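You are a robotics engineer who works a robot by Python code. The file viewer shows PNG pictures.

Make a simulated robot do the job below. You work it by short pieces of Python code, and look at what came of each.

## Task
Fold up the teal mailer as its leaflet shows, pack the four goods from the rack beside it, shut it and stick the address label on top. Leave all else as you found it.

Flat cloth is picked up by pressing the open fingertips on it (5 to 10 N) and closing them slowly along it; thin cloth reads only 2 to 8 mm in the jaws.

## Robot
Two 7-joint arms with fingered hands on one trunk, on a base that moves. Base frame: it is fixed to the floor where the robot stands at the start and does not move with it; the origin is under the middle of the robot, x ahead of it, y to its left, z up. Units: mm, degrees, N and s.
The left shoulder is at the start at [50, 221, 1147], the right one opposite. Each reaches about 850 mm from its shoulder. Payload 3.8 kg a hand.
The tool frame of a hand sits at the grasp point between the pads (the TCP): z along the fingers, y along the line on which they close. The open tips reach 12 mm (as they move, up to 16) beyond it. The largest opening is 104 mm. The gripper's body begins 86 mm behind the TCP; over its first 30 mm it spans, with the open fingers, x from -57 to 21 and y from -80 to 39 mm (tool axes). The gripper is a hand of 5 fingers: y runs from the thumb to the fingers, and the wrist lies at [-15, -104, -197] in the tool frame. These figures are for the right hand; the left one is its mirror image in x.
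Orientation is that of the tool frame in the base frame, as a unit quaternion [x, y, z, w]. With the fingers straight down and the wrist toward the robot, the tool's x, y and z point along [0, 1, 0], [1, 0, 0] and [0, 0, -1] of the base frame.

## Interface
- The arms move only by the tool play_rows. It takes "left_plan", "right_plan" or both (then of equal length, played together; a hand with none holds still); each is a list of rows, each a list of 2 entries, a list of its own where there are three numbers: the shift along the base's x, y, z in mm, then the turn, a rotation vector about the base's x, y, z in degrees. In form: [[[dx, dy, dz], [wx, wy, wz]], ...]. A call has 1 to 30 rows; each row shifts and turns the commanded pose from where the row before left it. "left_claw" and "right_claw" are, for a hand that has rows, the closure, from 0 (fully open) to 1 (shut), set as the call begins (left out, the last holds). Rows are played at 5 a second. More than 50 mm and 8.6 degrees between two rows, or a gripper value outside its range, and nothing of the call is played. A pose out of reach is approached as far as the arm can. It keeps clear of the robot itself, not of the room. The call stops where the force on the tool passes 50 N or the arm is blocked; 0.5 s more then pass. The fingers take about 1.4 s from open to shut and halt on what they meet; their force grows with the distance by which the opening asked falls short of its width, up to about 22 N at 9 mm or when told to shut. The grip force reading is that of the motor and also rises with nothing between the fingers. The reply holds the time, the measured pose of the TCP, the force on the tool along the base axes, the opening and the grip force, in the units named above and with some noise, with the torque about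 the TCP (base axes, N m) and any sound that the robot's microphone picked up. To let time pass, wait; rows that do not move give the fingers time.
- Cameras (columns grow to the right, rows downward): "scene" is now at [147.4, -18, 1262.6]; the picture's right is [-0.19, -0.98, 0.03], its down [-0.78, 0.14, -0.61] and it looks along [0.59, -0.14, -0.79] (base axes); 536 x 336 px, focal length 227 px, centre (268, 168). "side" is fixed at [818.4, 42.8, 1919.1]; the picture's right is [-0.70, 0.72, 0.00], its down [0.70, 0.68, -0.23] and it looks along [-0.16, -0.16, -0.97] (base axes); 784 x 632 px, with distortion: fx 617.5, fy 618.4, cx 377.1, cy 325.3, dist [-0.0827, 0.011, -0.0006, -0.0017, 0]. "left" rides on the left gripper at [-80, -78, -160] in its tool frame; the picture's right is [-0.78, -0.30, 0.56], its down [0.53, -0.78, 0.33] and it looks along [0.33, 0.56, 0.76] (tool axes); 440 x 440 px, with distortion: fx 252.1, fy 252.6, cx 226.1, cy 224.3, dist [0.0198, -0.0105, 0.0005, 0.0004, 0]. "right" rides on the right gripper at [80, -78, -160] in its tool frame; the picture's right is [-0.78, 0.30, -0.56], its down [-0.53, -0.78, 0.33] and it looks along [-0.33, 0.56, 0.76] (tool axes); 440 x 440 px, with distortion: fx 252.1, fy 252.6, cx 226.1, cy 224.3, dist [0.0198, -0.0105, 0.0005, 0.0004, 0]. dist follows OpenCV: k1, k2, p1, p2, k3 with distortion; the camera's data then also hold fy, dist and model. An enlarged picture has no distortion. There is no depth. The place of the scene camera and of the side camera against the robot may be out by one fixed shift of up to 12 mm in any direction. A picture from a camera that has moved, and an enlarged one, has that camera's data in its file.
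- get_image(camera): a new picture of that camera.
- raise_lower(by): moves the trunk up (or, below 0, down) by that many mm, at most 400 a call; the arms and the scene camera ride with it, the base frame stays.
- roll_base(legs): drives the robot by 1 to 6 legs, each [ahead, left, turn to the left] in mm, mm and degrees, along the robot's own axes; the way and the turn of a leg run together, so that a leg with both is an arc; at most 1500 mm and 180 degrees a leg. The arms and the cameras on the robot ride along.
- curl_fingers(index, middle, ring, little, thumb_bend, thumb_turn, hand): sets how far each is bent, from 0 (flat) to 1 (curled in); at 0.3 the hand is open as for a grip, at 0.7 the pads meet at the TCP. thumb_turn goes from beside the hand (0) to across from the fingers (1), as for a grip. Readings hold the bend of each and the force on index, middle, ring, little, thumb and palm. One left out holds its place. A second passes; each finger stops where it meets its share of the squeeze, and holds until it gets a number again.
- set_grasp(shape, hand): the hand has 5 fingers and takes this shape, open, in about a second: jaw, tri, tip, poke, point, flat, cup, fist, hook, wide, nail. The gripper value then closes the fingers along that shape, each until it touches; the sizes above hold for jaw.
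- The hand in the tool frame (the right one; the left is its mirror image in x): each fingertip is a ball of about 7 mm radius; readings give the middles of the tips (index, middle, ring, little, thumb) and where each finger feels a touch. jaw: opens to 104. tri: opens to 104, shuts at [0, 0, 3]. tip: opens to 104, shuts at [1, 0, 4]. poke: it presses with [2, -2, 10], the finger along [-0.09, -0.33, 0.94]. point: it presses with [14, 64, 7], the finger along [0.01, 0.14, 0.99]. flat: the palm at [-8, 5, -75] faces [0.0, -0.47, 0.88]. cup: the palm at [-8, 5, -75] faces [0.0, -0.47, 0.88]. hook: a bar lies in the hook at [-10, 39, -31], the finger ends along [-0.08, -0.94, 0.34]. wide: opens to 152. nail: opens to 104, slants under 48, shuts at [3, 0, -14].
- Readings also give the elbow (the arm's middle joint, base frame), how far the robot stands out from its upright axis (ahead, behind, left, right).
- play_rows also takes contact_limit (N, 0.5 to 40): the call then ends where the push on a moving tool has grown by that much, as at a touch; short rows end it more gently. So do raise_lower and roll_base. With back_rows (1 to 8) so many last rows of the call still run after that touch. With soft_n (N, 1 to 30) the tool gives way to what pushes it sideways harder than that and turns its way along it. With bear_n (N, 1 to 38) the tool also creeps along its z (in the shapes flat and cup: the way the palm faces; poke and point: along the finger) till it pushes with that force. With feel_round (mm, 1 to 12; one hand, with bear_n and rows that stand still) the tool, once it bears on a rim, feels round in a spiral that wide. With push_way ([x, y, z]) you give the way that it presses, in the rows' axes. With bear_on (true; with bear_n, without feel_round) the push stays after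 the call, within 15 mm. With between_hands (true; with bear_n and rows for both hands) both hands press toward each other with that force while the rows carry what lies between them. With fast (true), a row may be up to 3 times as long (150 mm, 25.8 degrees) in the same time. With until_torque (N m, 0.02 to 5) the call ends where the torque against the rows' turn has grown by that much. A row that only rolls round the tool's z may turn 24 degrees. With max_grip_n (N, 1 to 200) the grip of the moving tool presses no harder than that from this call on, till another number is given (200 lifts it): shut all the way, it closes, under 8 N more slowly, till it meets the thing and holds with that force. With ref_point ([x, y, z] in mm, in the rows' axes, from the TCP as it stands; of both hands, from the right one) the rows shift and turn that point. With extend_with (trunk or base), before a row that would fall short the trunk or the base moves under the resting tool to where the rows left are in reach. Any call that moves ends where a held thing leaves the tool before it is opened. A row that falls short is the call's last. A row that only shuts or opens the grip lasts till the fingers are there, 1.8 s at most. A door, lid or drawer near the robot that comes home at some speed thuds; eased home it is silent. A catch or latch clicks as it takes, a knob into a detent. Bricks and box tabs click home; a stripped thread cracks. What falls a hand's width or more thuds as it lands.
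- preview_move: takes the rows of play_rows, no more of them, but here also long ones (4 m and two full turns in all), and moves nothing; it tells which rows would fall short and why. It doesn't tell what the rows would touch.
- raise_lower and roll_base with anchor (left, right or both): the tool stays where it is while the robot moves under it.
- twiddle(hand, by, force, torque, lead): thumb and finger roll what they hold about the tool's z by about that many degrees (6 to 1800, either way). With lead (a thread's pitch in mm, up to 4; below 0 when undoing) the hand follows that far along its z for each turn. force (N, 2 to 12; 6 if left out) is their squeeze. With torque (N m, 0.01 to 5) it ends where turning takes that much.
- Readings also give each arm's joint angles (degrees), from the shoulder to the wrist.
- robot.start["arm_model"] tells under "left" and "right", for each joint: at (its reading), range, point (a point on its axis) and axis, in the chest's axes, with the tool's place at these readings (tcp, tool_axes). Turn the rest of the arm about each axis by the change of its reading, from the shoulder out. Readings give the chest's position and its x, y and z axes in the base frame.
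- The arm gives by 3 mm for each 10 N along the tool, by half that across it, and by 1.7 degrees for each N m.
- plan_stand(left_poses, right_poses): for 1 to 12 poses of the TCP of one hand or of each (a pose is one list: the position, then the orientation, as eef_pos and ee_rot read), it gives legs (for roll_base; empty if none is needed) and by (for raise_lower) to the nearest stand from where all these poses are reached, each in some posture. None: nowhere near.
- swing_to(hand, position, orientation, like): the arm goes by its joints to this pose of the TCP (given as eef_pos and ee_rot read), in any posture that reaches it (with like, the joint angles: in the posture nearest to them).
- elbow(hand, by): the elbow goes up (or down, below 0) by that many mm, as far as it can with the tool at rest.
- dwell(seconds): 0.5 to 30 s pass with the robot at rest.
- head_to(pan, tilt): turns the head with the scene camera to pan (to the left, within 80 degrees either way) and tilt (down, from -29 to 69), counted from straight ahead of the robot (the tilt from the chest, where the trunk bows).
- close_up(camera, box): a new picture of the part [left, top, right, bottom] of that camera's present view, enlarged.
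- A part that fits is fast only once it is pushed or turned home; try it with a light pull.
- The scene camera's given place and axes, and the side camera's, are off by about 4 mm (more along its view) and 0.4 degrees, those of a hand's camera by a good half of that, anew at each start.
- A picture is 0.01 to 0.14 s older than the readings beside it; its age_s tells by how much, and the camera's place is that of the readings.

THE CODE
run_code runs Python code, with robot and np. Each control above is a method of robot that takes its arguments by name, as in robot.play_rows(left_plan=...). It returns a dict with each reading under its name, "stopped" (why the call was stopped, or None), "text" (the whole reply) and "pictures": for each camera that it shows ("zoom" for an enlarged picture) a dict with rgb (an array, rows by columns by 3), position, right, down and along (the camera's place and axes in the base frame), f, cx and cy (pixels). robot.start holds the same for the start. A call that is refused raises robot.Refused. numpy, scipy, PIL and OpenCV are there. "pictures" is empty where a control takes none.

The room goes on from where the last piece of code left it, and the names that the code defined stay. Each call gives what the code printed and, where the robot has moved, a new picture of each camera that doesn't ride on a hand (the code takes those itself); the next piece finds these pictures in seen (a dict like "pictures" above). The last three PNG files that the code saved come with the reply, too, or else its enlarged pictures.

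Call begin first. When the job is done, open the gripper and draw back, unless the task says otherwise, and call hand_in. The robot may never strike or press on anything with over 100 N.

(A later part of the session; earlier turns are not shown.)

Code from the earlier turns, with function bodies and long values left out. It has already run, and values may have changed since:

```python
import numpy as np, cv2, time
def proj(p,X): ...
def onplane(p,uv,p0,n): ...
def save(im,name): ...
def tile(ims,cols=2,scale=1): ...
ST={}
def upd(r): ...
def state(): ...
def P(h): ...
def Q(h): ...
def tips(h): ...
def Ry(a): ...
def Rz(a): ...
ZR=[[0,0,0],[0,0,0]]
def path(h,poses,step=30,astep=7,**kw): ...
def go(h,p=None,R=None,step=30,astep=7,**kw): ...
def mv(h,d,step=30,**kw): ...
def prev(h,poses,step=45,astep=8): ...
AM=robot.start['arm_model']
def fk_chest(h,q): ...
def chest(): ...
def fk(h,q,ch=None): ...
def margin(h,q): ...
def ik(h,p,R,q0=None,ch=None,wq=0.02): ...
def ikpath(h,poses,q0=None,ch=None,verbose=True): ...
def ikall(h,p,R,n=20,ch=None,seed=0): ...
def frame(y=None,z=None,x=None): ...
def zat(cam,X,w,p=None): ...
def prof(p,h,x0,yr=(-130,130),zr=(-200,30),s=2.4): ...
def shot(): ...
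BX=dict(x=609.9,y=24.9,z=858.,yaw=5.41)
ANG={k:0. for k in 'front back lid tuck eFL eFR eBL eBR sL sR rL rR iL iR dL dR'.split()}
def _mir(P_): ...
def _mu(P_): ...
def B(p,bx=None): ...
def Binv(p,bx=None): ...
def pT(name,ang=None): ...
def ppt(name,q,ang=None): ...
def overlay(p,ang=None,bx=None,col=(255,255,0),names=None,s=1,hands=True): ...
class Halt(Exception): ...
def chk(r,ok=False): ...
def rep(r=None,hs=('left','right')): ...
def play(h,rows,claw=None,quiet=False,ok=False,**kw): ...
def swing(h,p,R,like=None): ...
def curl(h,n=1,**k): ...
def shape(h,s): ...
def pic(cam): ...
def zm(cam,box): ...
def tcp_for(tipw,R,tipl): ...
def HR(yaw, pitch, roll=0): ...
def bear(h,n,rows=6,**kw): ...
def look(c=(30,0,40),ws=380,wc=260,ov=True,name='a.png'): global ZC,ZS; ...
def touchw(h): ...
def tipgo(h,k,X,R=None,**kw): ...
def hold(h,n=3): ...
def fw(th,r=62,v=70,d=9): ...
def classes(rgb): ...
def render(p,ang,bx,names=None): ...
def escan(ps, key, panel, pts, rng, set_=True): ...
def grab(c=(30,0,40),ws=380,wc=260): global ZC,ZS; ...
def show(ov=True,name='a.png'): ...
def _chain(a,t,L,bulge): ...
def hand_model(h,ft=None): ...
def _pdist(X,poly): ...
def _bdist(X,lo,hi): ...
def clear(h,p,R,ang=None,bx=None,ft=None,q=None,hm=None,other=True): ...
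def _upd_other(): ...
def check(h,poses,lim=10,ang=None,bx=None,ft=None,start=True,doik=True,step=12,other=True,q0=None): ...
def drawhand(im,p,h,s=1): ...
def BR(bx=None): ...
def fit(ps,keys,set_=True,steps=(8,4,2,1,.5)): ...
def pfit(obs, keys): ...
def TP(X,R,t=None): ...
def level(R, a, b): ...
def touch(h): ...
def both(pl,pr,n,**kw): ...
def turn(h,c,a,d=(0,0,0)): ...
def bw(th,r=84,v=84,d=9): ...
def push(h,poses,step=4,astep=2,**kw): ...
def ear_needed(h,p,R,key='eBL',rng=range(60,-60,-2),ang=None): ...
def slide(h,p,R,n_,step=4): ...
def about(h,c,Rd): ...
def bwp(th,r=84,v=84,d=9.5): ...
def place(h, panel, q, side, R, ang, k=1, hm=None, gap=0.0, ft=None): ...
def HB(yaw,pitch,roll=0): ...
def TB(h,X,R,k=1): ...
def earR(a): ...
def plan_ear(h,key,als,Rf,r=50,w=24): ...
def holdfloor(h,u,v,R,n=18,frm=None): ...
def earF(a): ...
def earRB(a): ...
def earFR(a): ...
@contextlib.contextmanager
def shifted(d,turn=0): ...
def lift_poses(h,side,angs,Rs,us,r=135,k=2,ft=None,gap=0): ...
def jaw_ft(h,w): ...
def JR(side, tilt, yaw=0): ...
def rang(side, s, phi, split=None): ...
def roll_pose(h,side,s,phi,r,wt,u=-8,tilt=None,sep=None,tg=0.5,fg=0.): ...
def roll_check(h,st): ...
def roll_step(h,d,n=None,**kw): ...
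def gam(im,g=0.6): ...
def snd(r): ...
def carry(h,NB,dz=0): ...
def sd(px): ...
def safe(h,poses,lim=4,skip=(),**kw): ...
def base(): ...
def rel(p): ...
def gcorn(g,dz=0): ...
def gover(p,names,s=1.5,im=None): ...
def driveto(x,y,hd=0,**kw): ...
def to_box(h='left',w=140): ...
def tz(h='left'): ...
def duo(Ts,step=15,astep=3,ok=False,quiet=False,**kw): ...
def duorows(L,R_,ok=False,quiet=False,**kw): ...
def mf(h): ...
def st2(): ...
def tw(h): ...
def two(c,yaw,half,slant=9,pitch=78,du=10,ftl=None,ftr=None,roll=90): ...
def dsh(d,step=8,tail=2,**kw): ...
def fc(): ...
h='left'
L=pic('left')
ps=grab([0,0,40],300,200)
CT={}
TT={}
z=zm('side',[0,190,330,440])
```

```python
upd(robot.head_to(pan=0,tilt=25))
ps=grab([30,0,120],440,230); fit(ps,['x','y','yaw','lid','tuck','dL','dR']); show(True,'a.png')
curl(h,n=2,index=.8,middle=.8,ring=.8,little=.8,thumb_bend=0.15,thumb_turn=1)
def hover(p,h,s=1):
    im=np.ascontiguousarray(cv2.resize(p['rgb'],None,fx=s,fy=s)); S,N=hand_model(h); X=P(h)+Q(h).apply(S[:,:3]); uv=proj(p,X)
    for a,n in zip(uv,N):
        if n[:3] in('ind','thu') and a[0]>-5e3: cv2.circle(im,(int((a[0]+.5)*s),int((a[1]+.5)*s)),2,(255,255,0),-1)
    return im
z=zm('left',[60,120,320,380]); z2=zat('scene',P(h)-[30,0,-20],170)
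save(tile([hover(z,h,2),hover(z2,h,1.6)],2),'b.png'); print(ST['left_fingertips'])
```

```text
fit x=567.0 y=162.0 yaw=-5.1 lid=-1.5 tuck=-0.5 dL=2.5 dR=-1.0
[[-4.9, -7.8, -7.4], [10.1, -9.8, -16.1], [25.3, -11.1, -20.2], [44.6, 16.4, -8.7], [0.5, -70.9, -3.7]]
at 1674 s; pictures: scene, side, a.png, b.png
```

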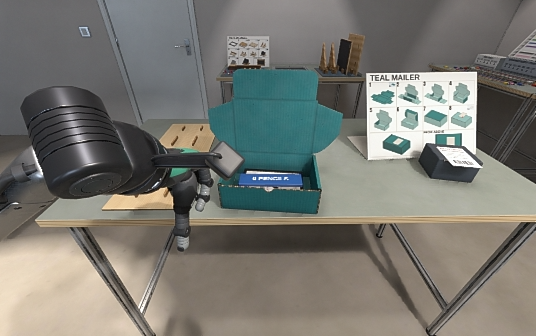

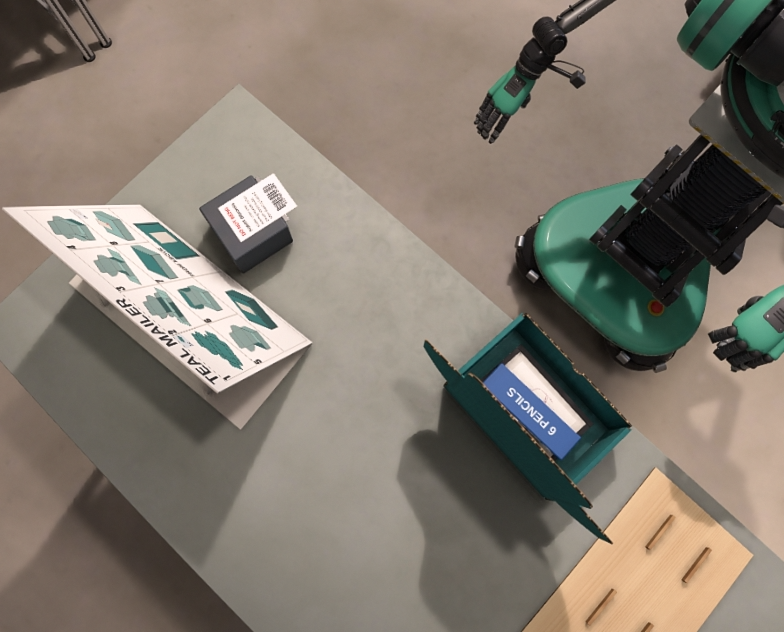

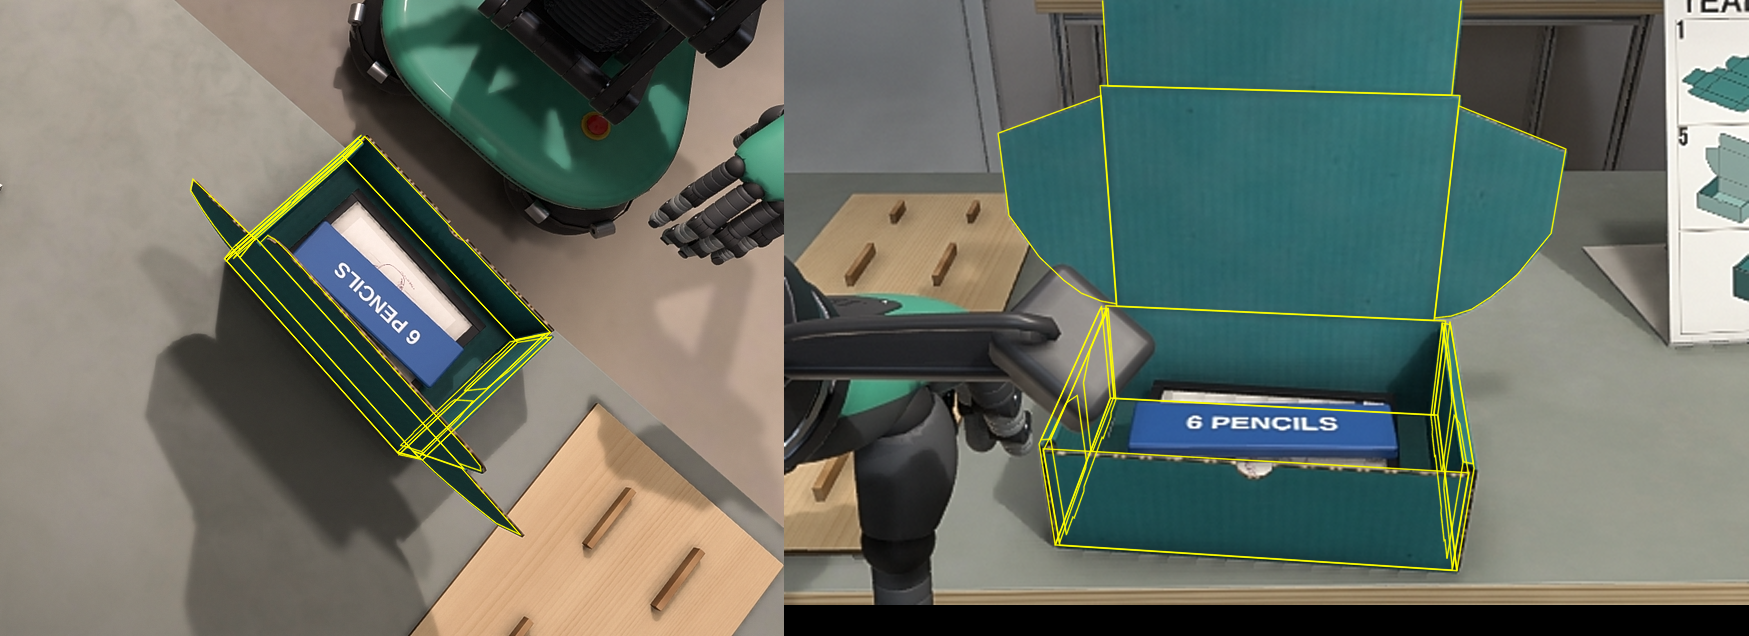

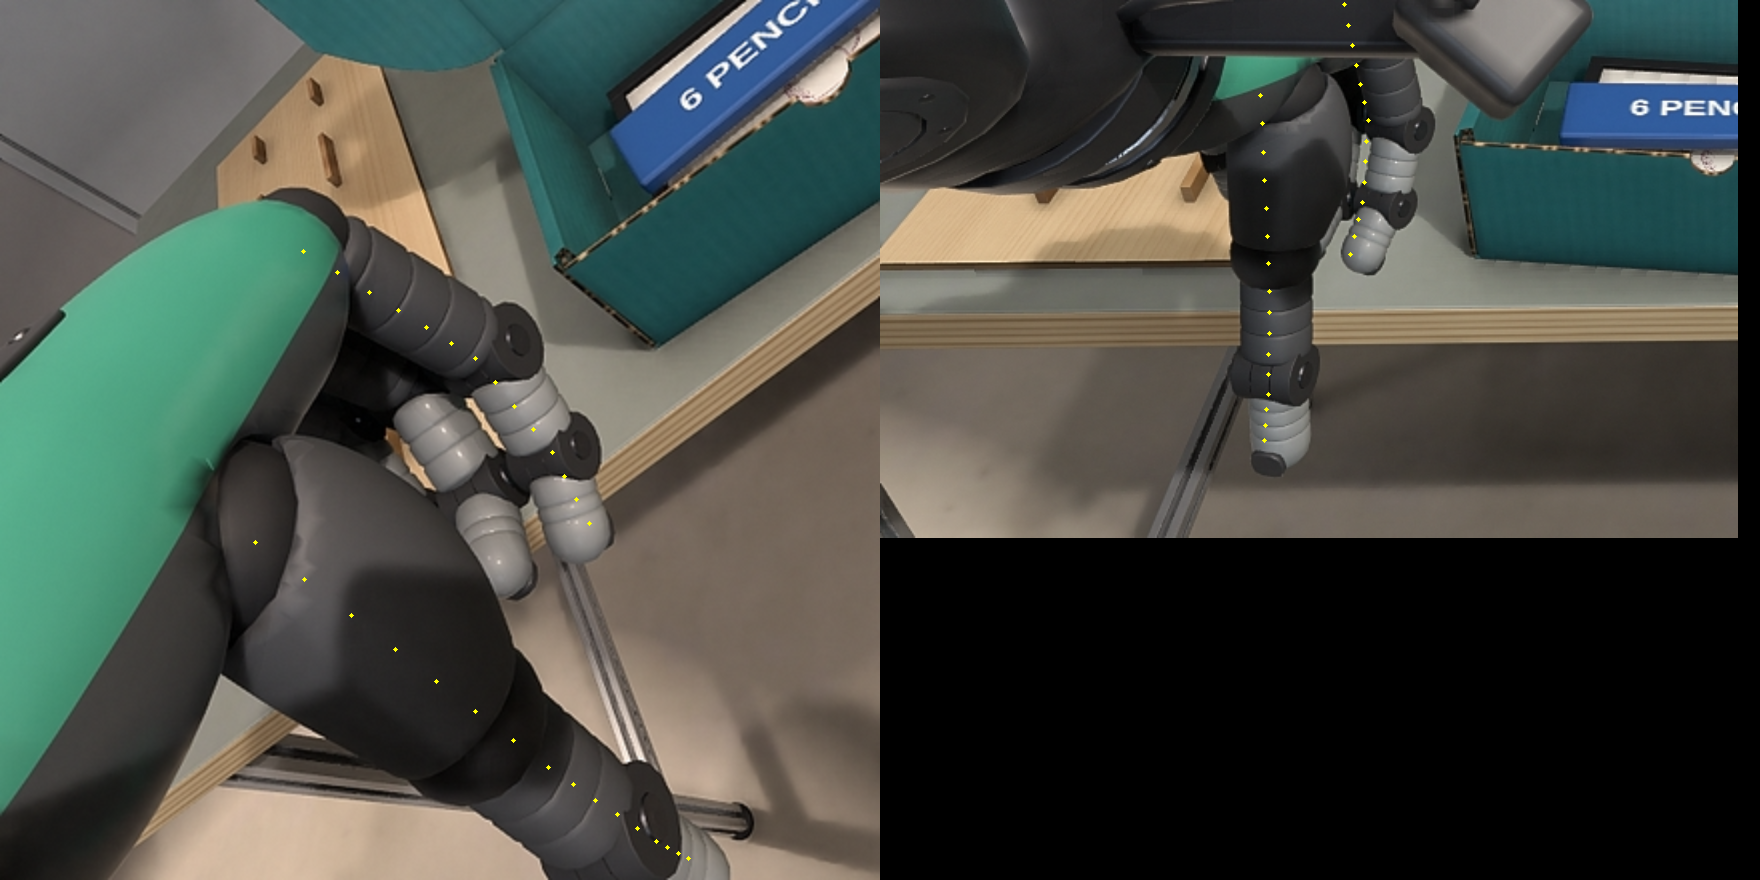

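```python
def tooln(p,uv,x):
    X=onplane(p,uv,P(h)+Q(h).apply([x,0,0]),Q(h).apply([1,0,0])); return Q(h).inv().apply(X-P(h))
print(tooln(z,np.array([[305,225],[500,345],[560,455],[575,528]])/2,-7))
ims=[]
def gridim(p,s=2):
    im=np.ascontiguousarray(cv2.resize(p['rgb'],None,fx=s,fy=s))
    for y in range(-40,81,20):
        for zz in range(-100,21,20):
            a=proj(p,[P(h)+Q(h).apply([-7,y,zz])])[0]; c=(int((a[0]+.5)*s),int((a[1]+.5)*s)); cv2.circle(im,c,2,(255,255,0),-1); cv2.putText(im,'%d,%d'%(y,zz),(c[0]+3,c[1]-3),0,0.35,(255,255,0),1)
    return im
for c in (0.9,0.7,0.5):
    curl(h,n=2,index=c,middle=c,ring=c,little=c); print(c,ST['left_fingertips'])
    ims.append(gridim(zm('left',[90,110,300,320]),1.5))
shape(h,'hook'); print('hook',ST['left_fingertips'],ST['left_bend']); ims.append(gridim(zm('left',[90,110,300,320]),1.5))
curl(h,n=2,thumb_bend=0.3,thumb_turn=1); print('hook+thumb',ST['left_fingertips'],ST['left_bend']); ims.append(gridim(zm('left',[90,110,300,320]),1.5))
save(tile(ims,3),'a.png')
```

```text
[[ -7.   35.3 -79. ]
 [ -7.   32.3 -24. ]
 [ -7.    6.2 -13.9]
 [ -7.  -12.4 -18.3]]
0.9 [[-4.7, -16.2, -38.1], [9.2, -14.5, -39.8], [23.6, -16.2, -43.5], [38.1, 2.4, -11.8], [0.5, -70.9, -3.7]]
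0.7 [[-5.4, -5.5, -5.0], [11.3, 4.3, 2.0], [26.6, 4.4, -4.0], [42.0, 10.6, -13.0], [0.5, -70.9, -3.7]]
0.5 [[-5.2, 31.9, 3.3], [11.0, 32.3, 4.6], [27.6, 32.9, -0.4], [42.4, 36.1, -12.4], [0.5, -70.9, -3.7]]
hook [[-7.8, 34.8, -15.2], [9.6, 39.9, -7.8], [28.8, 32.5, -16.3], [46.8, 23.8, -29.2], [-48.2, 50.1, -42.3]] [0.57, 0.48, 0.55, 0.64, 0.32, 0.17]
hook+thumb [[-8.6, 33.1, -15.7], [8.9, 37.1, -9.8], [28.3, 31.0, -15.6], [46.1, 21.1, -30.3], [-19.5, -60.9, 0.7]] [0.59, 0.53, 0.57, 0.68, 0.3, 0.86]
at 1686 s; pictures: scene, side, a.png
```

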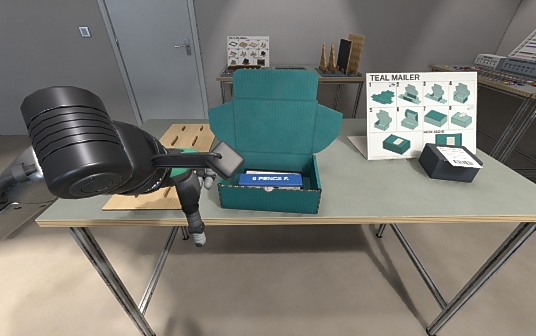

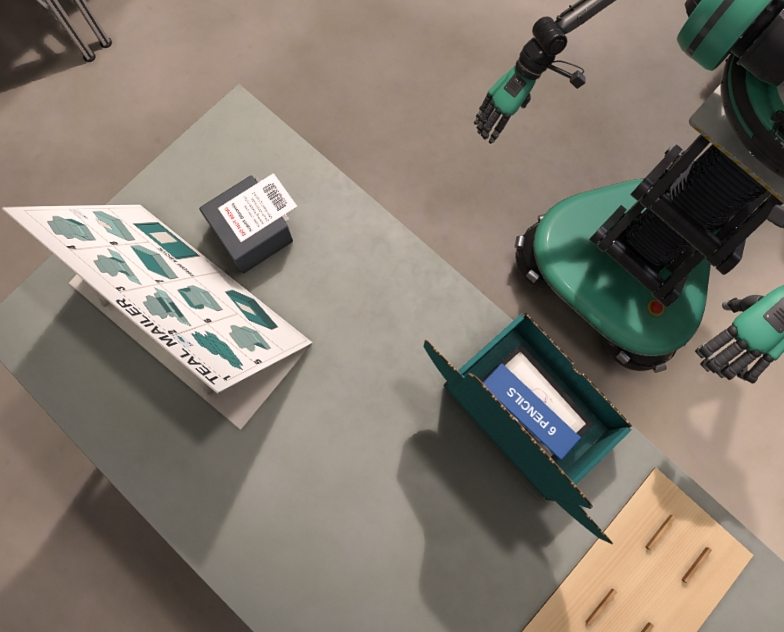

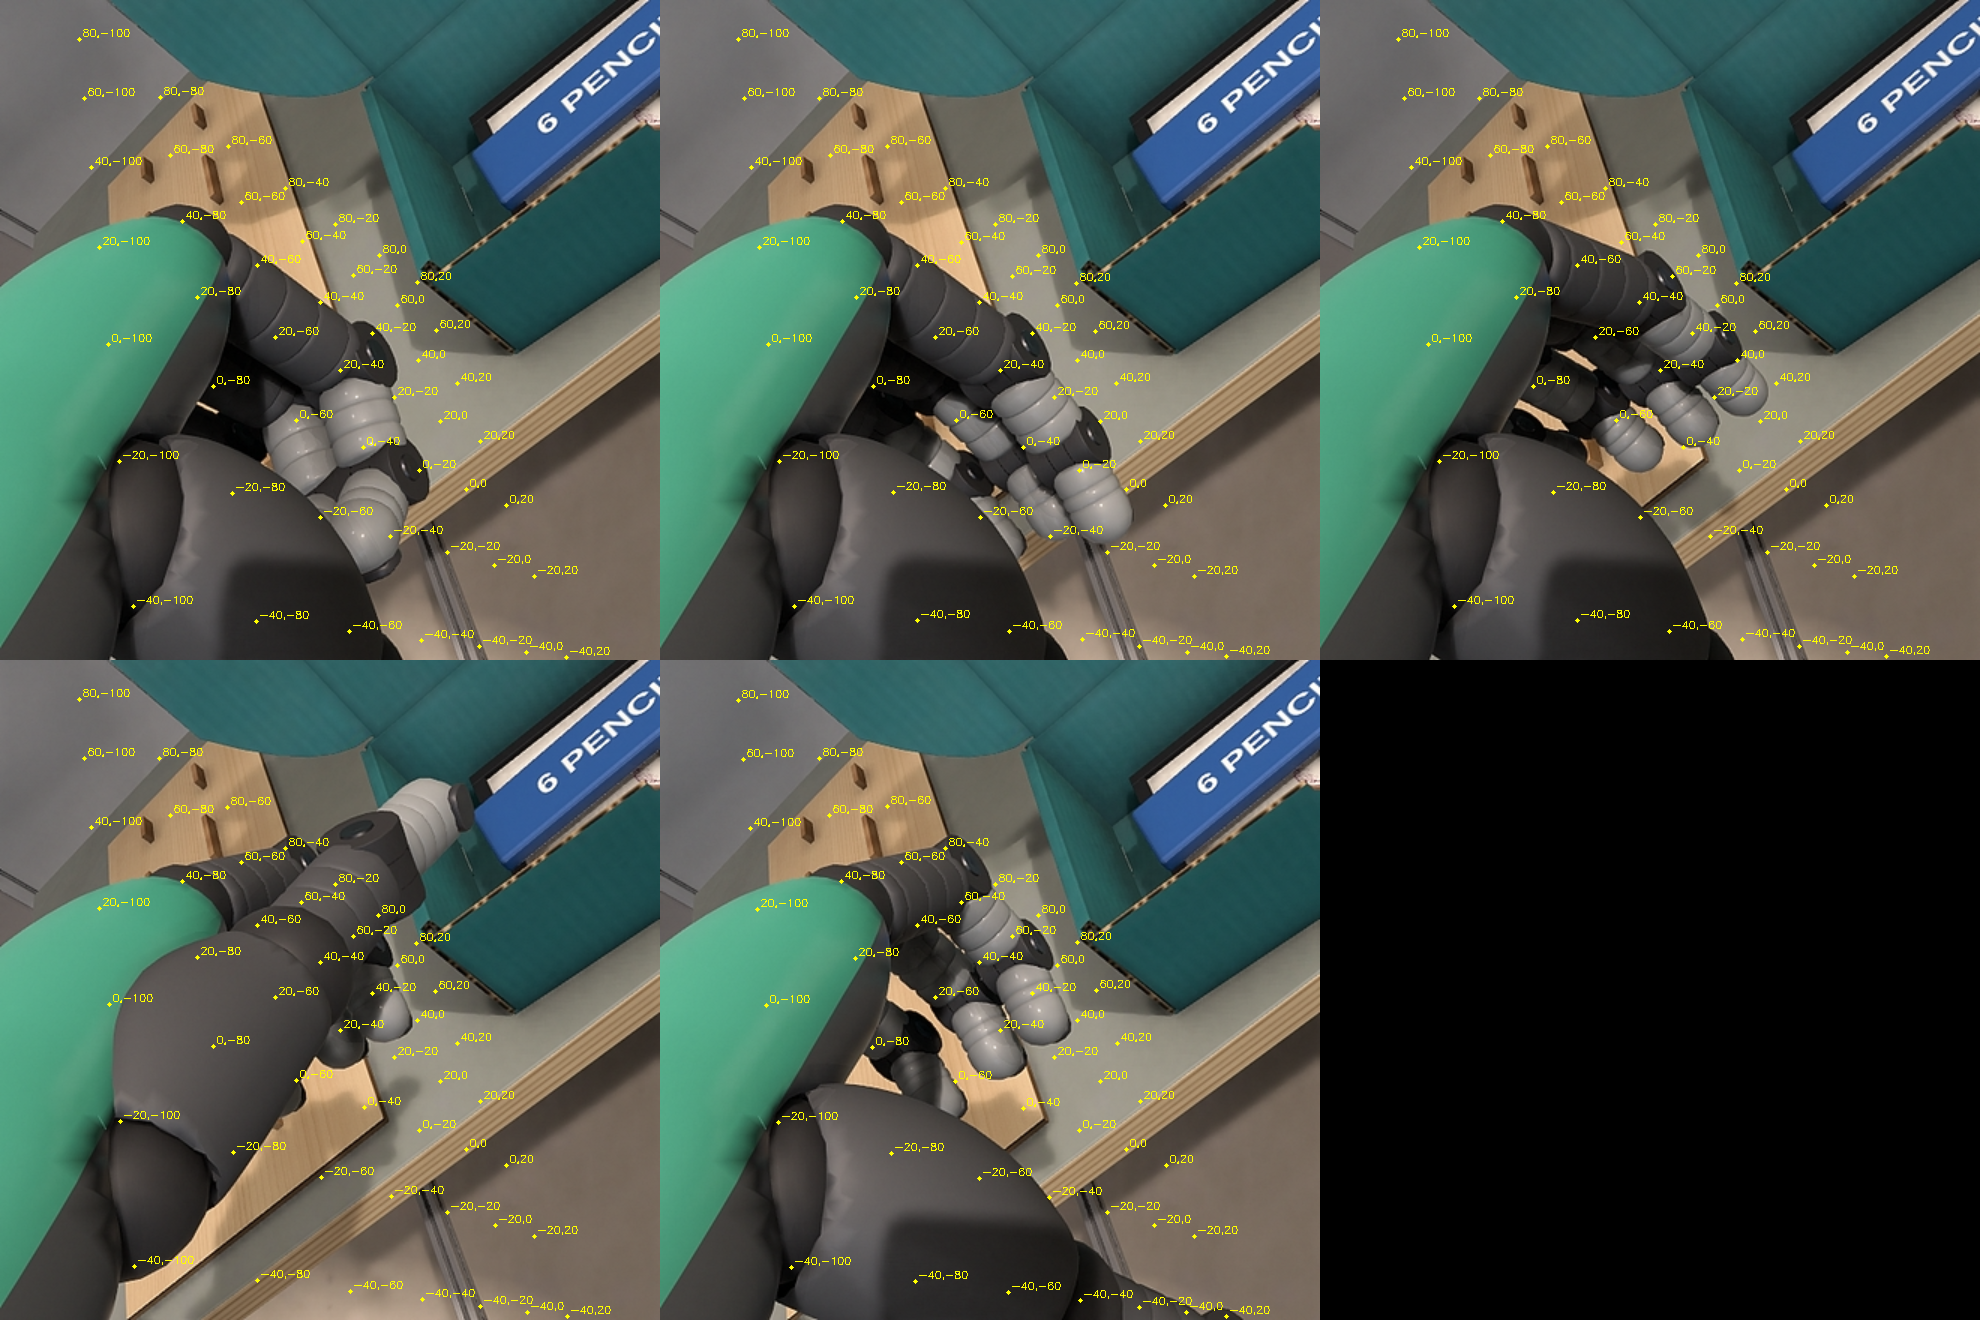

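```python
src='''
_MCP=np.array([[-9,33,-80],[11,33,-81],[29,29,-85],[45,20,-88],[-10,-32,-100.]])
_LN=[(50,27,18),(53,30,18),(51,29,18),(42,23,16),(52,34,20)]
def mirft(h,ft):
    ft=np.array(ft,float).copy()
    if h=='right': ft[:,0]*=-1
    return ft
FT_FLAT=np.array([[-11,95,-23],[10.6,106,-18],[33,98,-24],[55,75,-36],[-45,55,-46.]])
FT_OPEN=np.array([[-6,59,3],[11,59,4],[28,60,0],[43,57,-19],[-48,50,-42.]])
def dust_poses(h,ths,yaws,ws,r=62,pitch=10,ft=None,gap=0):
    sg=1 if h=='left' else -1; key='dL' if sg>0 else 'dR'; out=[];A=[]
    for i,th in enumerate(ths):
        an=dict(ANG); an[key]=th; R=HB(-sg*yaws[i],pitch,-90*sg)
        out.append(place(h,key,(82.5+ws[i],sg*(115.6+r)),-1,R,an,k=0,ft=ft,gap=gap)); A.append(an)
    return out,A
'''
open('lib12.py','w').write(src); exec(src)
ANG.update(dL=0,dR=0,tuck=0); BX.update(yaw=-5.0,y=162.3)
ths=[0,15,30,45,60,75,90,105,118]; yaws=[30,30,30,30,32,35,38,42,45]; ws=[152,152,158,168,178,185,188,188,188]
ft=mirft('left',FT_OPEN)
DP,DA=dust_poses('left',ths,yaws,ws,ft=ft)
print([Binv(p).round().tolist() for p,R in DP])
for dx,dy,dz in [(120,0,0),(120,0,100),(180,0,100),(120,-60,100)]:
  with shifted([dx,dy,dz]):
    print('shift',dx,dy,dz)
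    for k in (0,-1):
        s=ikall('left',*DP[k],n=10)
        for m,q,pts in s[:2]: print('  ',k,round(m),np.round(q).astype(int).tolist(),'elbow',pts[3].round())
print(AM['left']['range'])
```

```text
[[40.0, 170.0, 154.0], [24.0, 171.0, 154.0], [8.0, 167.0, 161.0], [-7.0, 159.0, 172.0], [-18.0, 149.0, 183.0], [-27.0, 138.0, 190.0], [-31.0, 125.0, 193.0], [-31.0, 113.0, 193.0], [-28.0, 102.0, 193.0]]
shift 120 0 0
   0 33 [34, 21, 2, 92, -101, 60, -139] elbow [195. 496. 902.]
   0 31 [40, 47, -26, 92, -73, 36, -141] elbow [185. 595. 972.]
   -1 37 [33, 20, 0, 101, -95, 70, -135] elbow [194. 492. 900.]
   -1 32 [43, 50, -29, 101, -66, 43, -140] elbow [186. 606. 987.]
shift 120 0 100
   0 25 [88, 56, -111, 82, -139, -28, -48] elbow [ 234.  618. 1192.]
   0 22 [71, 57, -86, 82, 14, 24, 150] elbow [ 215.  621. 1153.]
   -1 21 [25, 14, 2, 94, -96, 70, -151] elbow [163. 464. 974.]
   -1 16 [32, 42, -25, 94, -66, 45, -156] elbow [ 165.  577. 1039.]
shift 180 0 100
   0 33 [65, 67, -83, 97, 22, 20, 139] elbow [ 231.  649. 1161.]
   0 20 [16, 17, 7, 97, -97, 58, -152] elbow [178. 478. 964.]
   -1 24 [14, 16, 5, 108, -95, 69, -148] elbow [167. 473. 960.]
   -1 20 [78, 70, -94, 108, 9, 24, 152] elbow [ 230.  656. 1189.]
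shift 120 -60 100
   0 18 [72, 61, -87, 76, 11, 33, 154] elbow [ 204.  571. 1161.]
   0 15 [87, 59, -110, 76, -149, -35, -38] elbow [ 220.  568. 1192.]
   -1 18 [26, 20, 6, 90, -89, 74, -154] elbow [163. 433. 984.]
   -1 15 [85, 65, -101, 90, 8, 37, 157] elbow [ 195.  585. 1197.]
[[-66.0, 170.0], [-23.0, 147.0], [-147.0, 147.0], [2.0, 144.0], [-164.0, 164.0], [-115.0, 115.0], [-172.0, 172.0]]
at 1686 s; pictures: none, as the robot has not moved
```

```python
def hold_pose(h,v,up=0,yaw=20,pitch=4,inside=26):
    sg=1 if h=='left' else -1; ft=mirft(h,FT_FLAT); R=HB(-sg*yaw,pitch,0)
    return (tcp_for(B([-86.5+inside,v,80.5+8.5-inside*np.tan(np.radians(pitch))+up]),R,ft[1]),R)
HP=hold_pose('right',45)
print(HP[0])
for dx,dy,dz in [(120,0,0),(70,0,0),(70,-40,0)]:
  with shifted([dx,dy,dz]):
    print('shift',dx,dy,dz)
    s=ikall('right',*HP,n=10)
    for m,q,pts in s[:3]: print('  R',round(m),np.round(q).astype(int).tolist(),'elbow',pts[3].round())
    for k in (0,-1):
        q,e,a,pts=ik('left',*DP[k],q0=[34,21,2,92,-101,60,-139]); print('  L',np.round(q).astype(int).tolist(),round(e))
S,N=hand_model('right',mirft('right',FT_FLAT)); XR=np.c_[HP[0]+HP[1].apply(S[:,:3]),S[:,3]]
S2,N2=hand_model('left',ft)
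for (p,R),an in zip(DP,DA):
    X=p+R.apply(S2[:,:3]); D=np.linalg.norm(X[:,None]-XR[None,:,:3],axis=2)-XR[None,:,3]-S2[:,3:4]; i,j=np.unravel_index(D.argmin(),D.shape)
    c=clear('left',p,R,an,ft=ft,other=False)
    print(an['dL'],'hands',round(D.min()),N2[i],N[j],{k:(round(v[0]),v[1]) for k,v in c.items() if v[0]<15})
print({k:(round(v[0]),v[1]) for k,v in clear('right',*HP,ft=mirft('right',FT_FLAT),other=False).items() if v[0]<25})
```

```text
[435.9 203.4 861.7]
shift 120 0 0
  R 15 [56, 35, -90, 129, -26, -80, 84] elbow [ 243. -192.  962.]
  R 15 [25, 29, -64, 129, -34, -68, 62] elbow [ 144. -167.  883.]
  R 15 [0, 11, -44, 129, -38, -51, 37] elbow [ 30. -86. 846.]
  L [34, 21, 2, 92, -101, 60, -139] 0
  L [33, 21, -1, 101, -94, 69, -135] 0
shift 70 0 0
  R 22 [57, 34, -85, 122, -21, -72, 83] elbow [ 200. -189.  967.]
  R 22 [25, 24, -56, 122, -29, -61, 56] elbow [  97. -145.  875.]
  R 22 [8, 10, -42, 122, -31, -51, 36] elbow [ 25. -81. 846.]
  L [44, 18, 0, 77, -100, 60, -145] 0
  L [43, 18, -3, 88, -95, 70, -140] 0
shift 70 -40 0
  R 27 [58, 26, -86, 117, -21, -75, 82] elbow [ 214. -191.  958.]
  R 27 [29, 18, -61, 117, -31, -64, 58] elbow [ 118. -155.  874.]
  R 22 [6, -1, -42, 117, -37, -49, 32] elbow [ 14. -68. 844.]
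  L [45, 21, 2, 73, -97, 64, -148] 0
  L [43, 21, 0, 85, -92, 74, -143] 0
0 hands 195 ring_tip middle_tip {'dL': (0, 'middle_tip')}
15 hands 184 ring_tip middle_tip {'dL': (0, 'middle_tip')}
30 hands 172 ring_tip middle_tip {'dL': (0, 'middle_tip')}
45 hands 159 ring_tip middle_tip {'dL': (0, 'middle_tip')}
60 hands 147 ring_tip middle_tip {'dL': (0, 'middle_tip')}
75 hands 136 ring_tip middle_tip {'dL': (0, 'index_tip')}
90 hands 125 ring_tip middle_tip {'dL': (0, 'index_tip')}
105 hands 116 ring_tip middle_tip {'dL': (0, 'index_tip')}
118 hands 112 ring_tip middle_tip {'dL': (0, 'index_tip')}
{'front': (-1, 'little2')}
at 1686 s; pictures: none, as the robot has not moved
```

```python
shape('left','jaw'); curl('left',n=2,thumb_turn=0.1,thumb_bend=0.3); print(ST['left_fingertips'])
driveto(-260,150,0)
shape('right','flat'); print(ST['right_fingertips'])
GOAL=np.array([-35,150.]); d=np.r_[base()[:2]-GOAL,0]
pL=DP[0][0]+BR().apply([15,50,0])+d
swing('left',pL,DP[0][1],like=[40,21,2,85,-101,60,-140])
HP=hold_pose('right',70,up=35)
swing('right',HP[0]+d,HP[1],like=[29,20,-60,118,-31,-62,58])
print(ST['chest position'])
```

```text
[[-6.1, 58.8, 3.6], [10.3, 59.0, 4.5], [26.7, 58.2, 0.7], [43.1, 56.8, -18.8], [-79.6, -53.2, -27.6]]
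base [-257.4  151.8   -0.1]
[[11.2, 90.3, -18.0], [-11.2, 104.1, -16.4], [-32.7, 92.8, -17.8], [-53.0, 70.4, -31.2], [48.0, 52.2, -45.7]]
l p [ 418.7  378.5 1005.4] F [-0.1 -0.5  0.2] w 137.8 ff [0.0, 0.0, 0.0, 0.0, 0.0, 0.0] q [52, 41, -24, 67, -65, 50, -156]
r p [215.5 229.7 897. ] F [ 0.9  0.8 -0.3] w 0.1 ff [0.0, 0.0, 0.0, 0.0, 0.0, 0.1] q [49, 22, -75, 120, -22, -76, 70]
[-246.0, 151.3, 1143.3]
at 1701 s; pictures: scene, side
```

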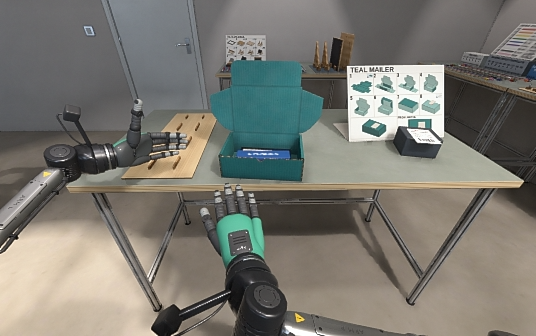

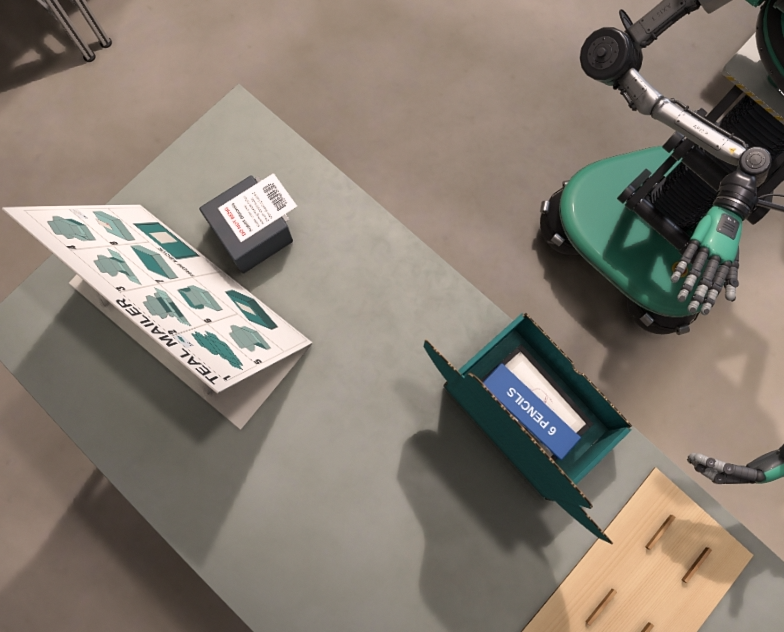

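```python
dd=np.r_[GOAL-base()[:2],0]
for hh in ('left','right'): print(hh,check(hh,[(P(hh)+dd,Q(hh))],lim=30,doik=False,other=False))
driveto(*GOAL,0)
upd(robot.head_to(pan=5,tilt=28))
ps=grab([20,30,110],440,300); show(True,'a.png'); rep()
print(Binv(tips('left')).round(),Binv(tips('right')).round())
```

```text
0 [ 641.  377. 1006.]  dL:index_tip 30
left 29.564241618064408
0 [438. 228. 897.]  front:index_tip 29
right 29.44429401829612
base [-38.7 147.   -0.1]
l p [ 640.6  377.4 1004.9] F [-0.7 -0.7 -0.3] w 137.8 ff [0.0, 0.1, 0.1, 0.0, 0.0, 0.1] q [52, 41, -24, 67, -65, 50, -156]
r p [438.4 230.1 895.9] F [ 1.1 -0.1 -0.9] w 0.1 ff [0.1, 0.0, 0.1, 0.1, 0.0, 0.0] q [49, 22, -75, 120, -22, -76, 70]
[[113. 228. 151.]
 [111. 228. 134.]
 [108. 234. 117.]
 [ 99. 254. 105.]
 [ 25. 272. 268.]] [[ -79.   88.  116.]
 [ -61.   71.  123.]
 [ -62.   47.  121.]
 [ -77.   18.  119.]
 [-132.  100.  115.]]
at 1704 s; pictures: scene, side, a.png
```

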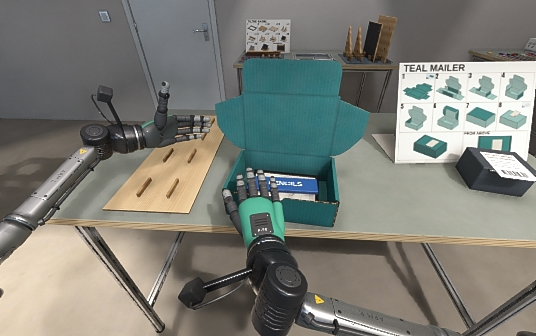

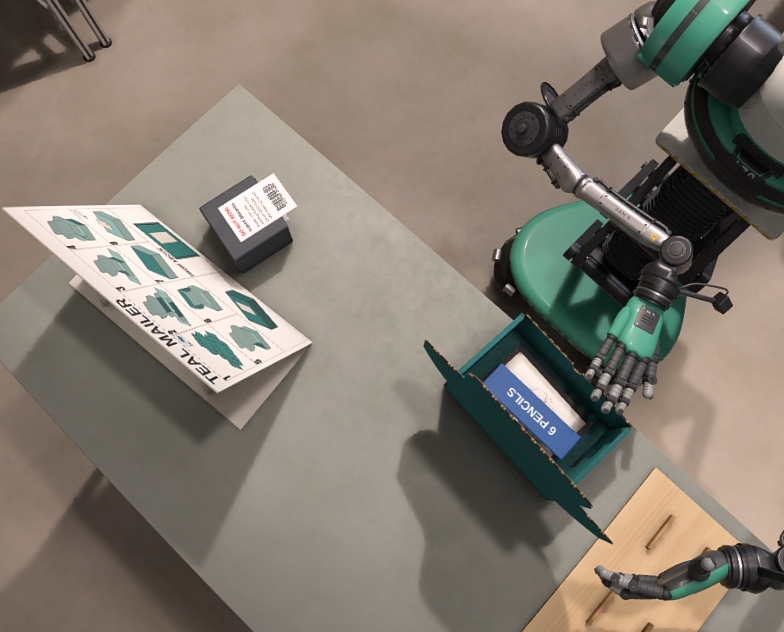

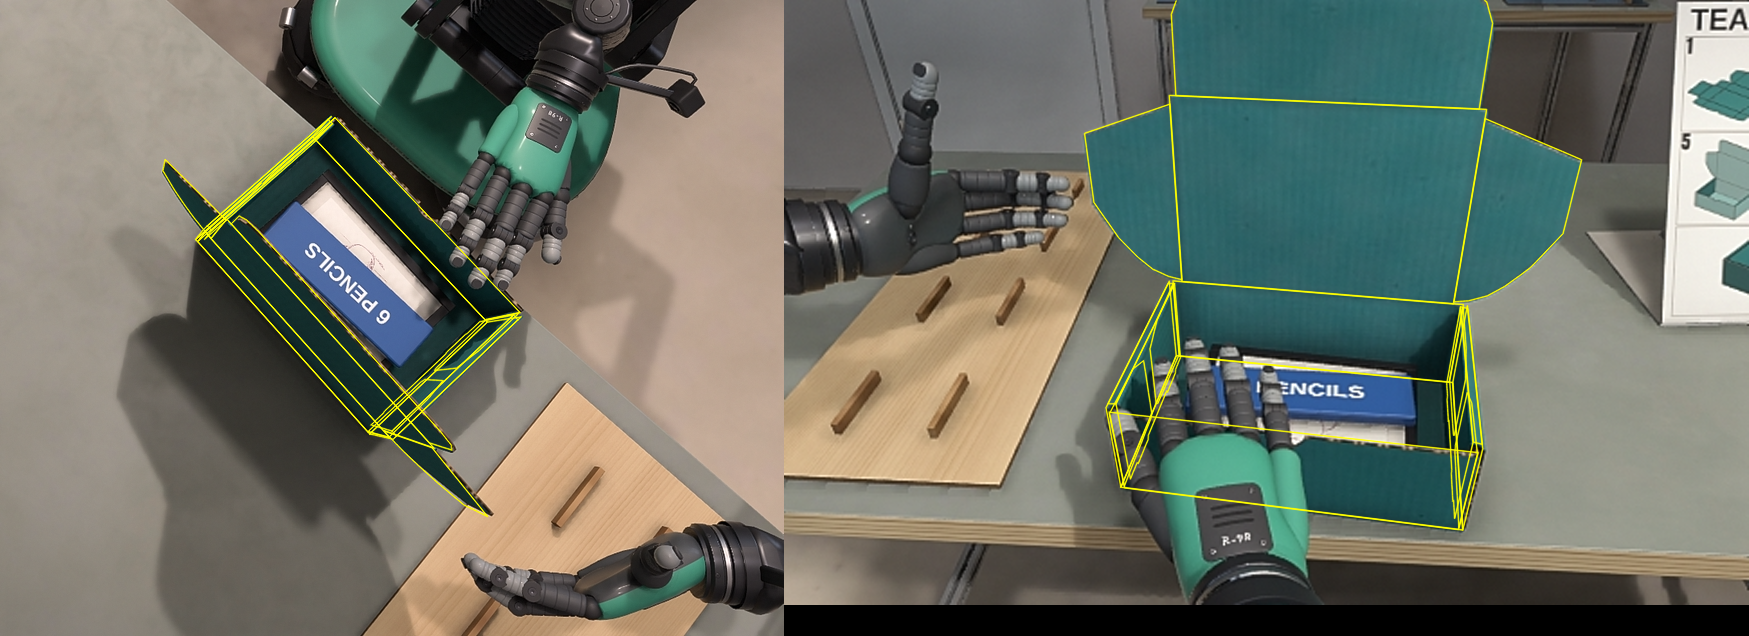

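```python
mv('right',BR().apply([16,0,-18]),step=8,quiet=True)
state(); fr0=mf('right').copy(); fl0=mf('left').copy()
r=mv('right',[0,0,-24],step=2,contact_limit=2,ok=True)
print(Binv(tips('right')).round(), touch('right'))
r=bear('right',11,rows=10,push_way=[0,0,-1])
state(); print(mf('right')-fr0, ST['right_finger forces'], Binv(tips('right')).round(), touch('right'))
ps=grab([20,30,110],440,300); show(True,'a.png')
```

```text
STOPPED: stopped in row 9 (right hand): the force on the tool changed by as much as was asked; the commanded pose now lies on the row's line, as far along as the tool got
  > stopped in row 9 (right hand): the force on the tool changed by as much as was asked; the commanded pose now lies on the row's line, as far along as the tool got
r p [454.6 228.4 865.1] F [-0.3 -1.  -0.2] w 0.1 ff [0.3, 0.1, 0.0, 0.0, 0.1, 0.0] q [47, 22, -75, 115, -25, -71, 72]
[[ -62.   88.   86.]
 [ -45.   70.   93.]
 [ -46.   46.   90.]
 [ -61.   18.   88.]
 [-116.  100.   84.]] {'mid': [-44.0, 72.0, 85.0], 'ring': [-46.0, 48.0, 84.0]}
r p [454.3 227.7 854.7] F [-0.7 -2.8 10.1] w 0.1 ff [6.3, 0.1, 1.8, 4.6, 0.0, 0.0] q [46, 23, -76, 114, -28, -69, 74]
[-0.4 -2.5 12.7] [6.7, 0.1, 2.2, 5.7, 0.0, 0.0] [[ -64.   87.   80.]
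 [ -46.   69.   84.]
 [ -48.   47.   80.]
 [ -63.   16.   76.]
 [-116.   98.   74.]] {'ix': [-90.0, 78.0, 80.0], 'ring': [-90.0, 32.0, 79.0], 'lit': [-88.0, 13.0, 78.0]}
at 1711 s; pictures: scene, side, a.png
```

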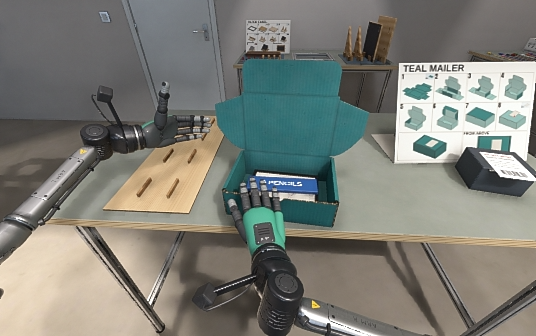

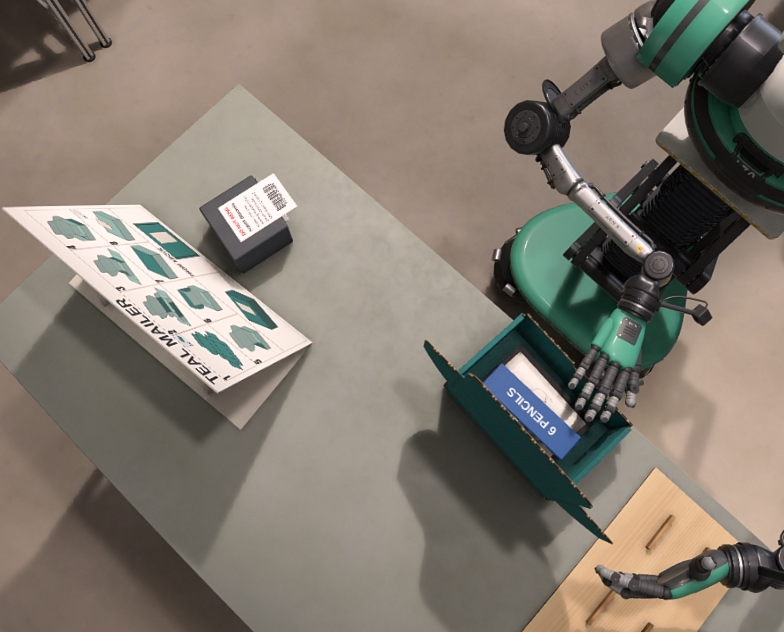

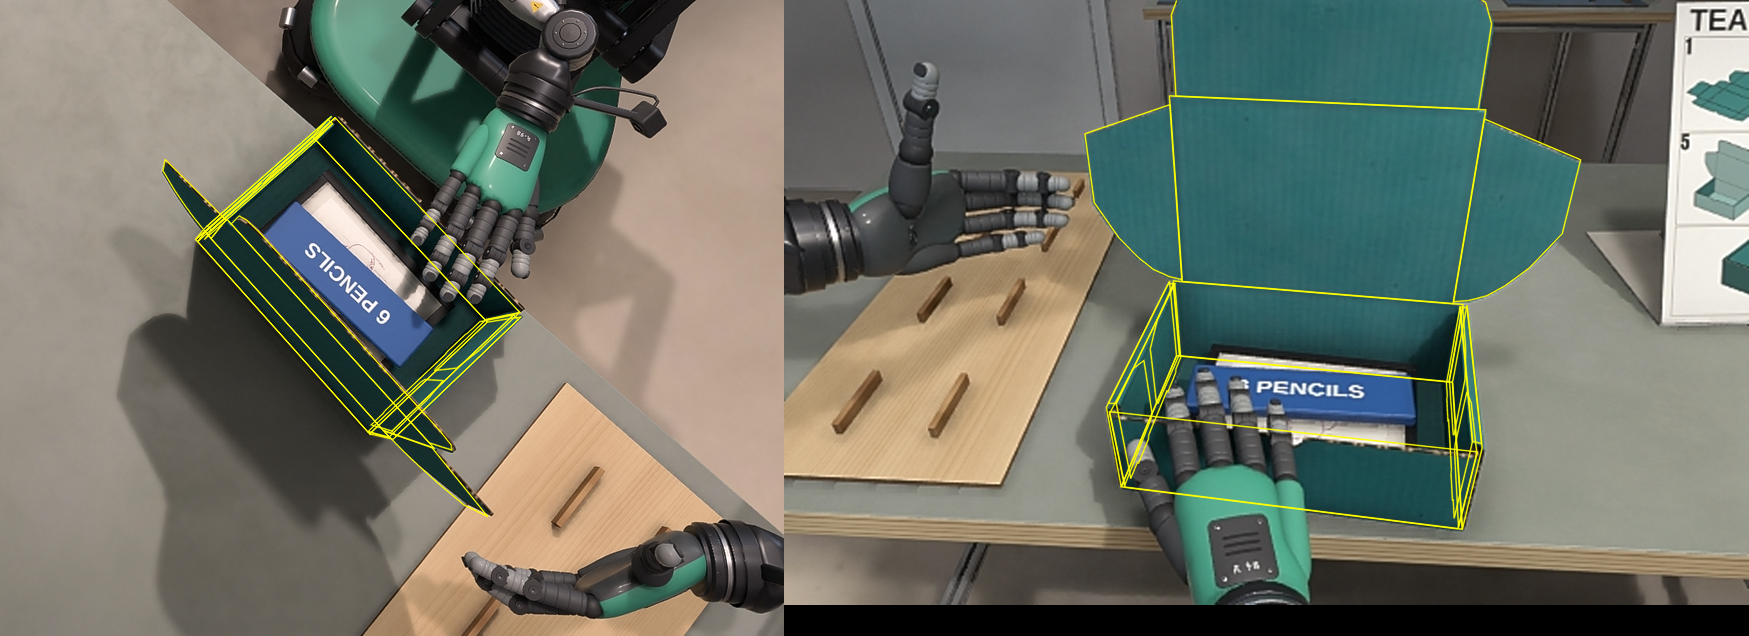

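```python
h='left'; U=BR().apply([1,0,0]); V=BR().apply([0,1,0])
ths=[0,8,16,24,32,45,60,75,90,105,118]; yaws=np.interp(ths,[0,45,118],[30,30,45]); ws=np.interp(ths,[0,20,75,118],[154,154,185,188])
DP,DA=dust_poses(h,ths,yaws,ws)
safe(h,[(DP[0][0]+12*U,DP[0][1])],lim=5,step=10)
def fstep(h,pz,f0,**kw):
    r=push(h,[pz],**kw); state()
    o='right' if h=='left' else 'left'
    print('F',BR().inv().apply(mf(h)-f0),'ff',ST[h+'_finger forces'][:5],'Fo',BR().inv().apply(mf(o)),touch(h)); return r
state(); fl0=mf(h).copy()
for k in range(0,5):
    print(ths[k],end=' '); fstep(h,DP[k],fl0,step=3)
ps=grab([20,30,110],440,300); fit(ps,['x','y','yaw','lid','dL'],set_=False); show(True,'a.png')
```

```text
0 [ 634.  328. 1007.]  
l p [ 638.1  329.1 1006.6] F [0.1 0.  0.9] w 137.8 ff [0.0, 0.0, 0.0, 0.0, 0.1, 0.0] q [51, 40, -28, 74, -69, 44, -150]
0 F [-0.  -0.1  0.2] ff [0.2, 0.0, 0.0, 0.1, 0.0] Fo [ 0.5 -2.6  9.5] {'ix': [84.0, 191.0, 156.0]}
8 F [ 0.2  0.4 -0.3] ff [0.8, 0.0, 0.0, 0.1, 0.0] Fo [ 0.4 -2.5 12.3] {'ix': [78.0, 190.0, 159.0]}
16 F [ 0.8 -0.2 -0.2] ff [0.5, 0.2, 0.0, 0.1, 0.0] Fo [ 0.7 -3.1 10. ] {'ix': [70.0, 189.0, 156.0]}
24 F [ 0.7  1.  -0.7] ff [1.2, 0.4, 0.1, 0.0, 0.0] Fo [ 0.4 -1.6 10.6] {'ix': [62.0, 188.0, 160.0], 'mid': [67.0, 175.0, 141.0]}
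32 F [ 1.2  1.1 -0.5] ff [0.7, 0.5, 0.7, 0.0, 0.0] Fo [ 0.2 -3.6 14.2] {'ix': [50.0, 187.0, 166.0], 'mid': [56.0, 172.0, 146.0], 'ring': [55.0, 176.0, 132.0]}
fit x=565.0 y=162.3 yaw=-5.3 lid=6.5 dL=21.5
at 1723 s; pictures: scene, side, a.png
```

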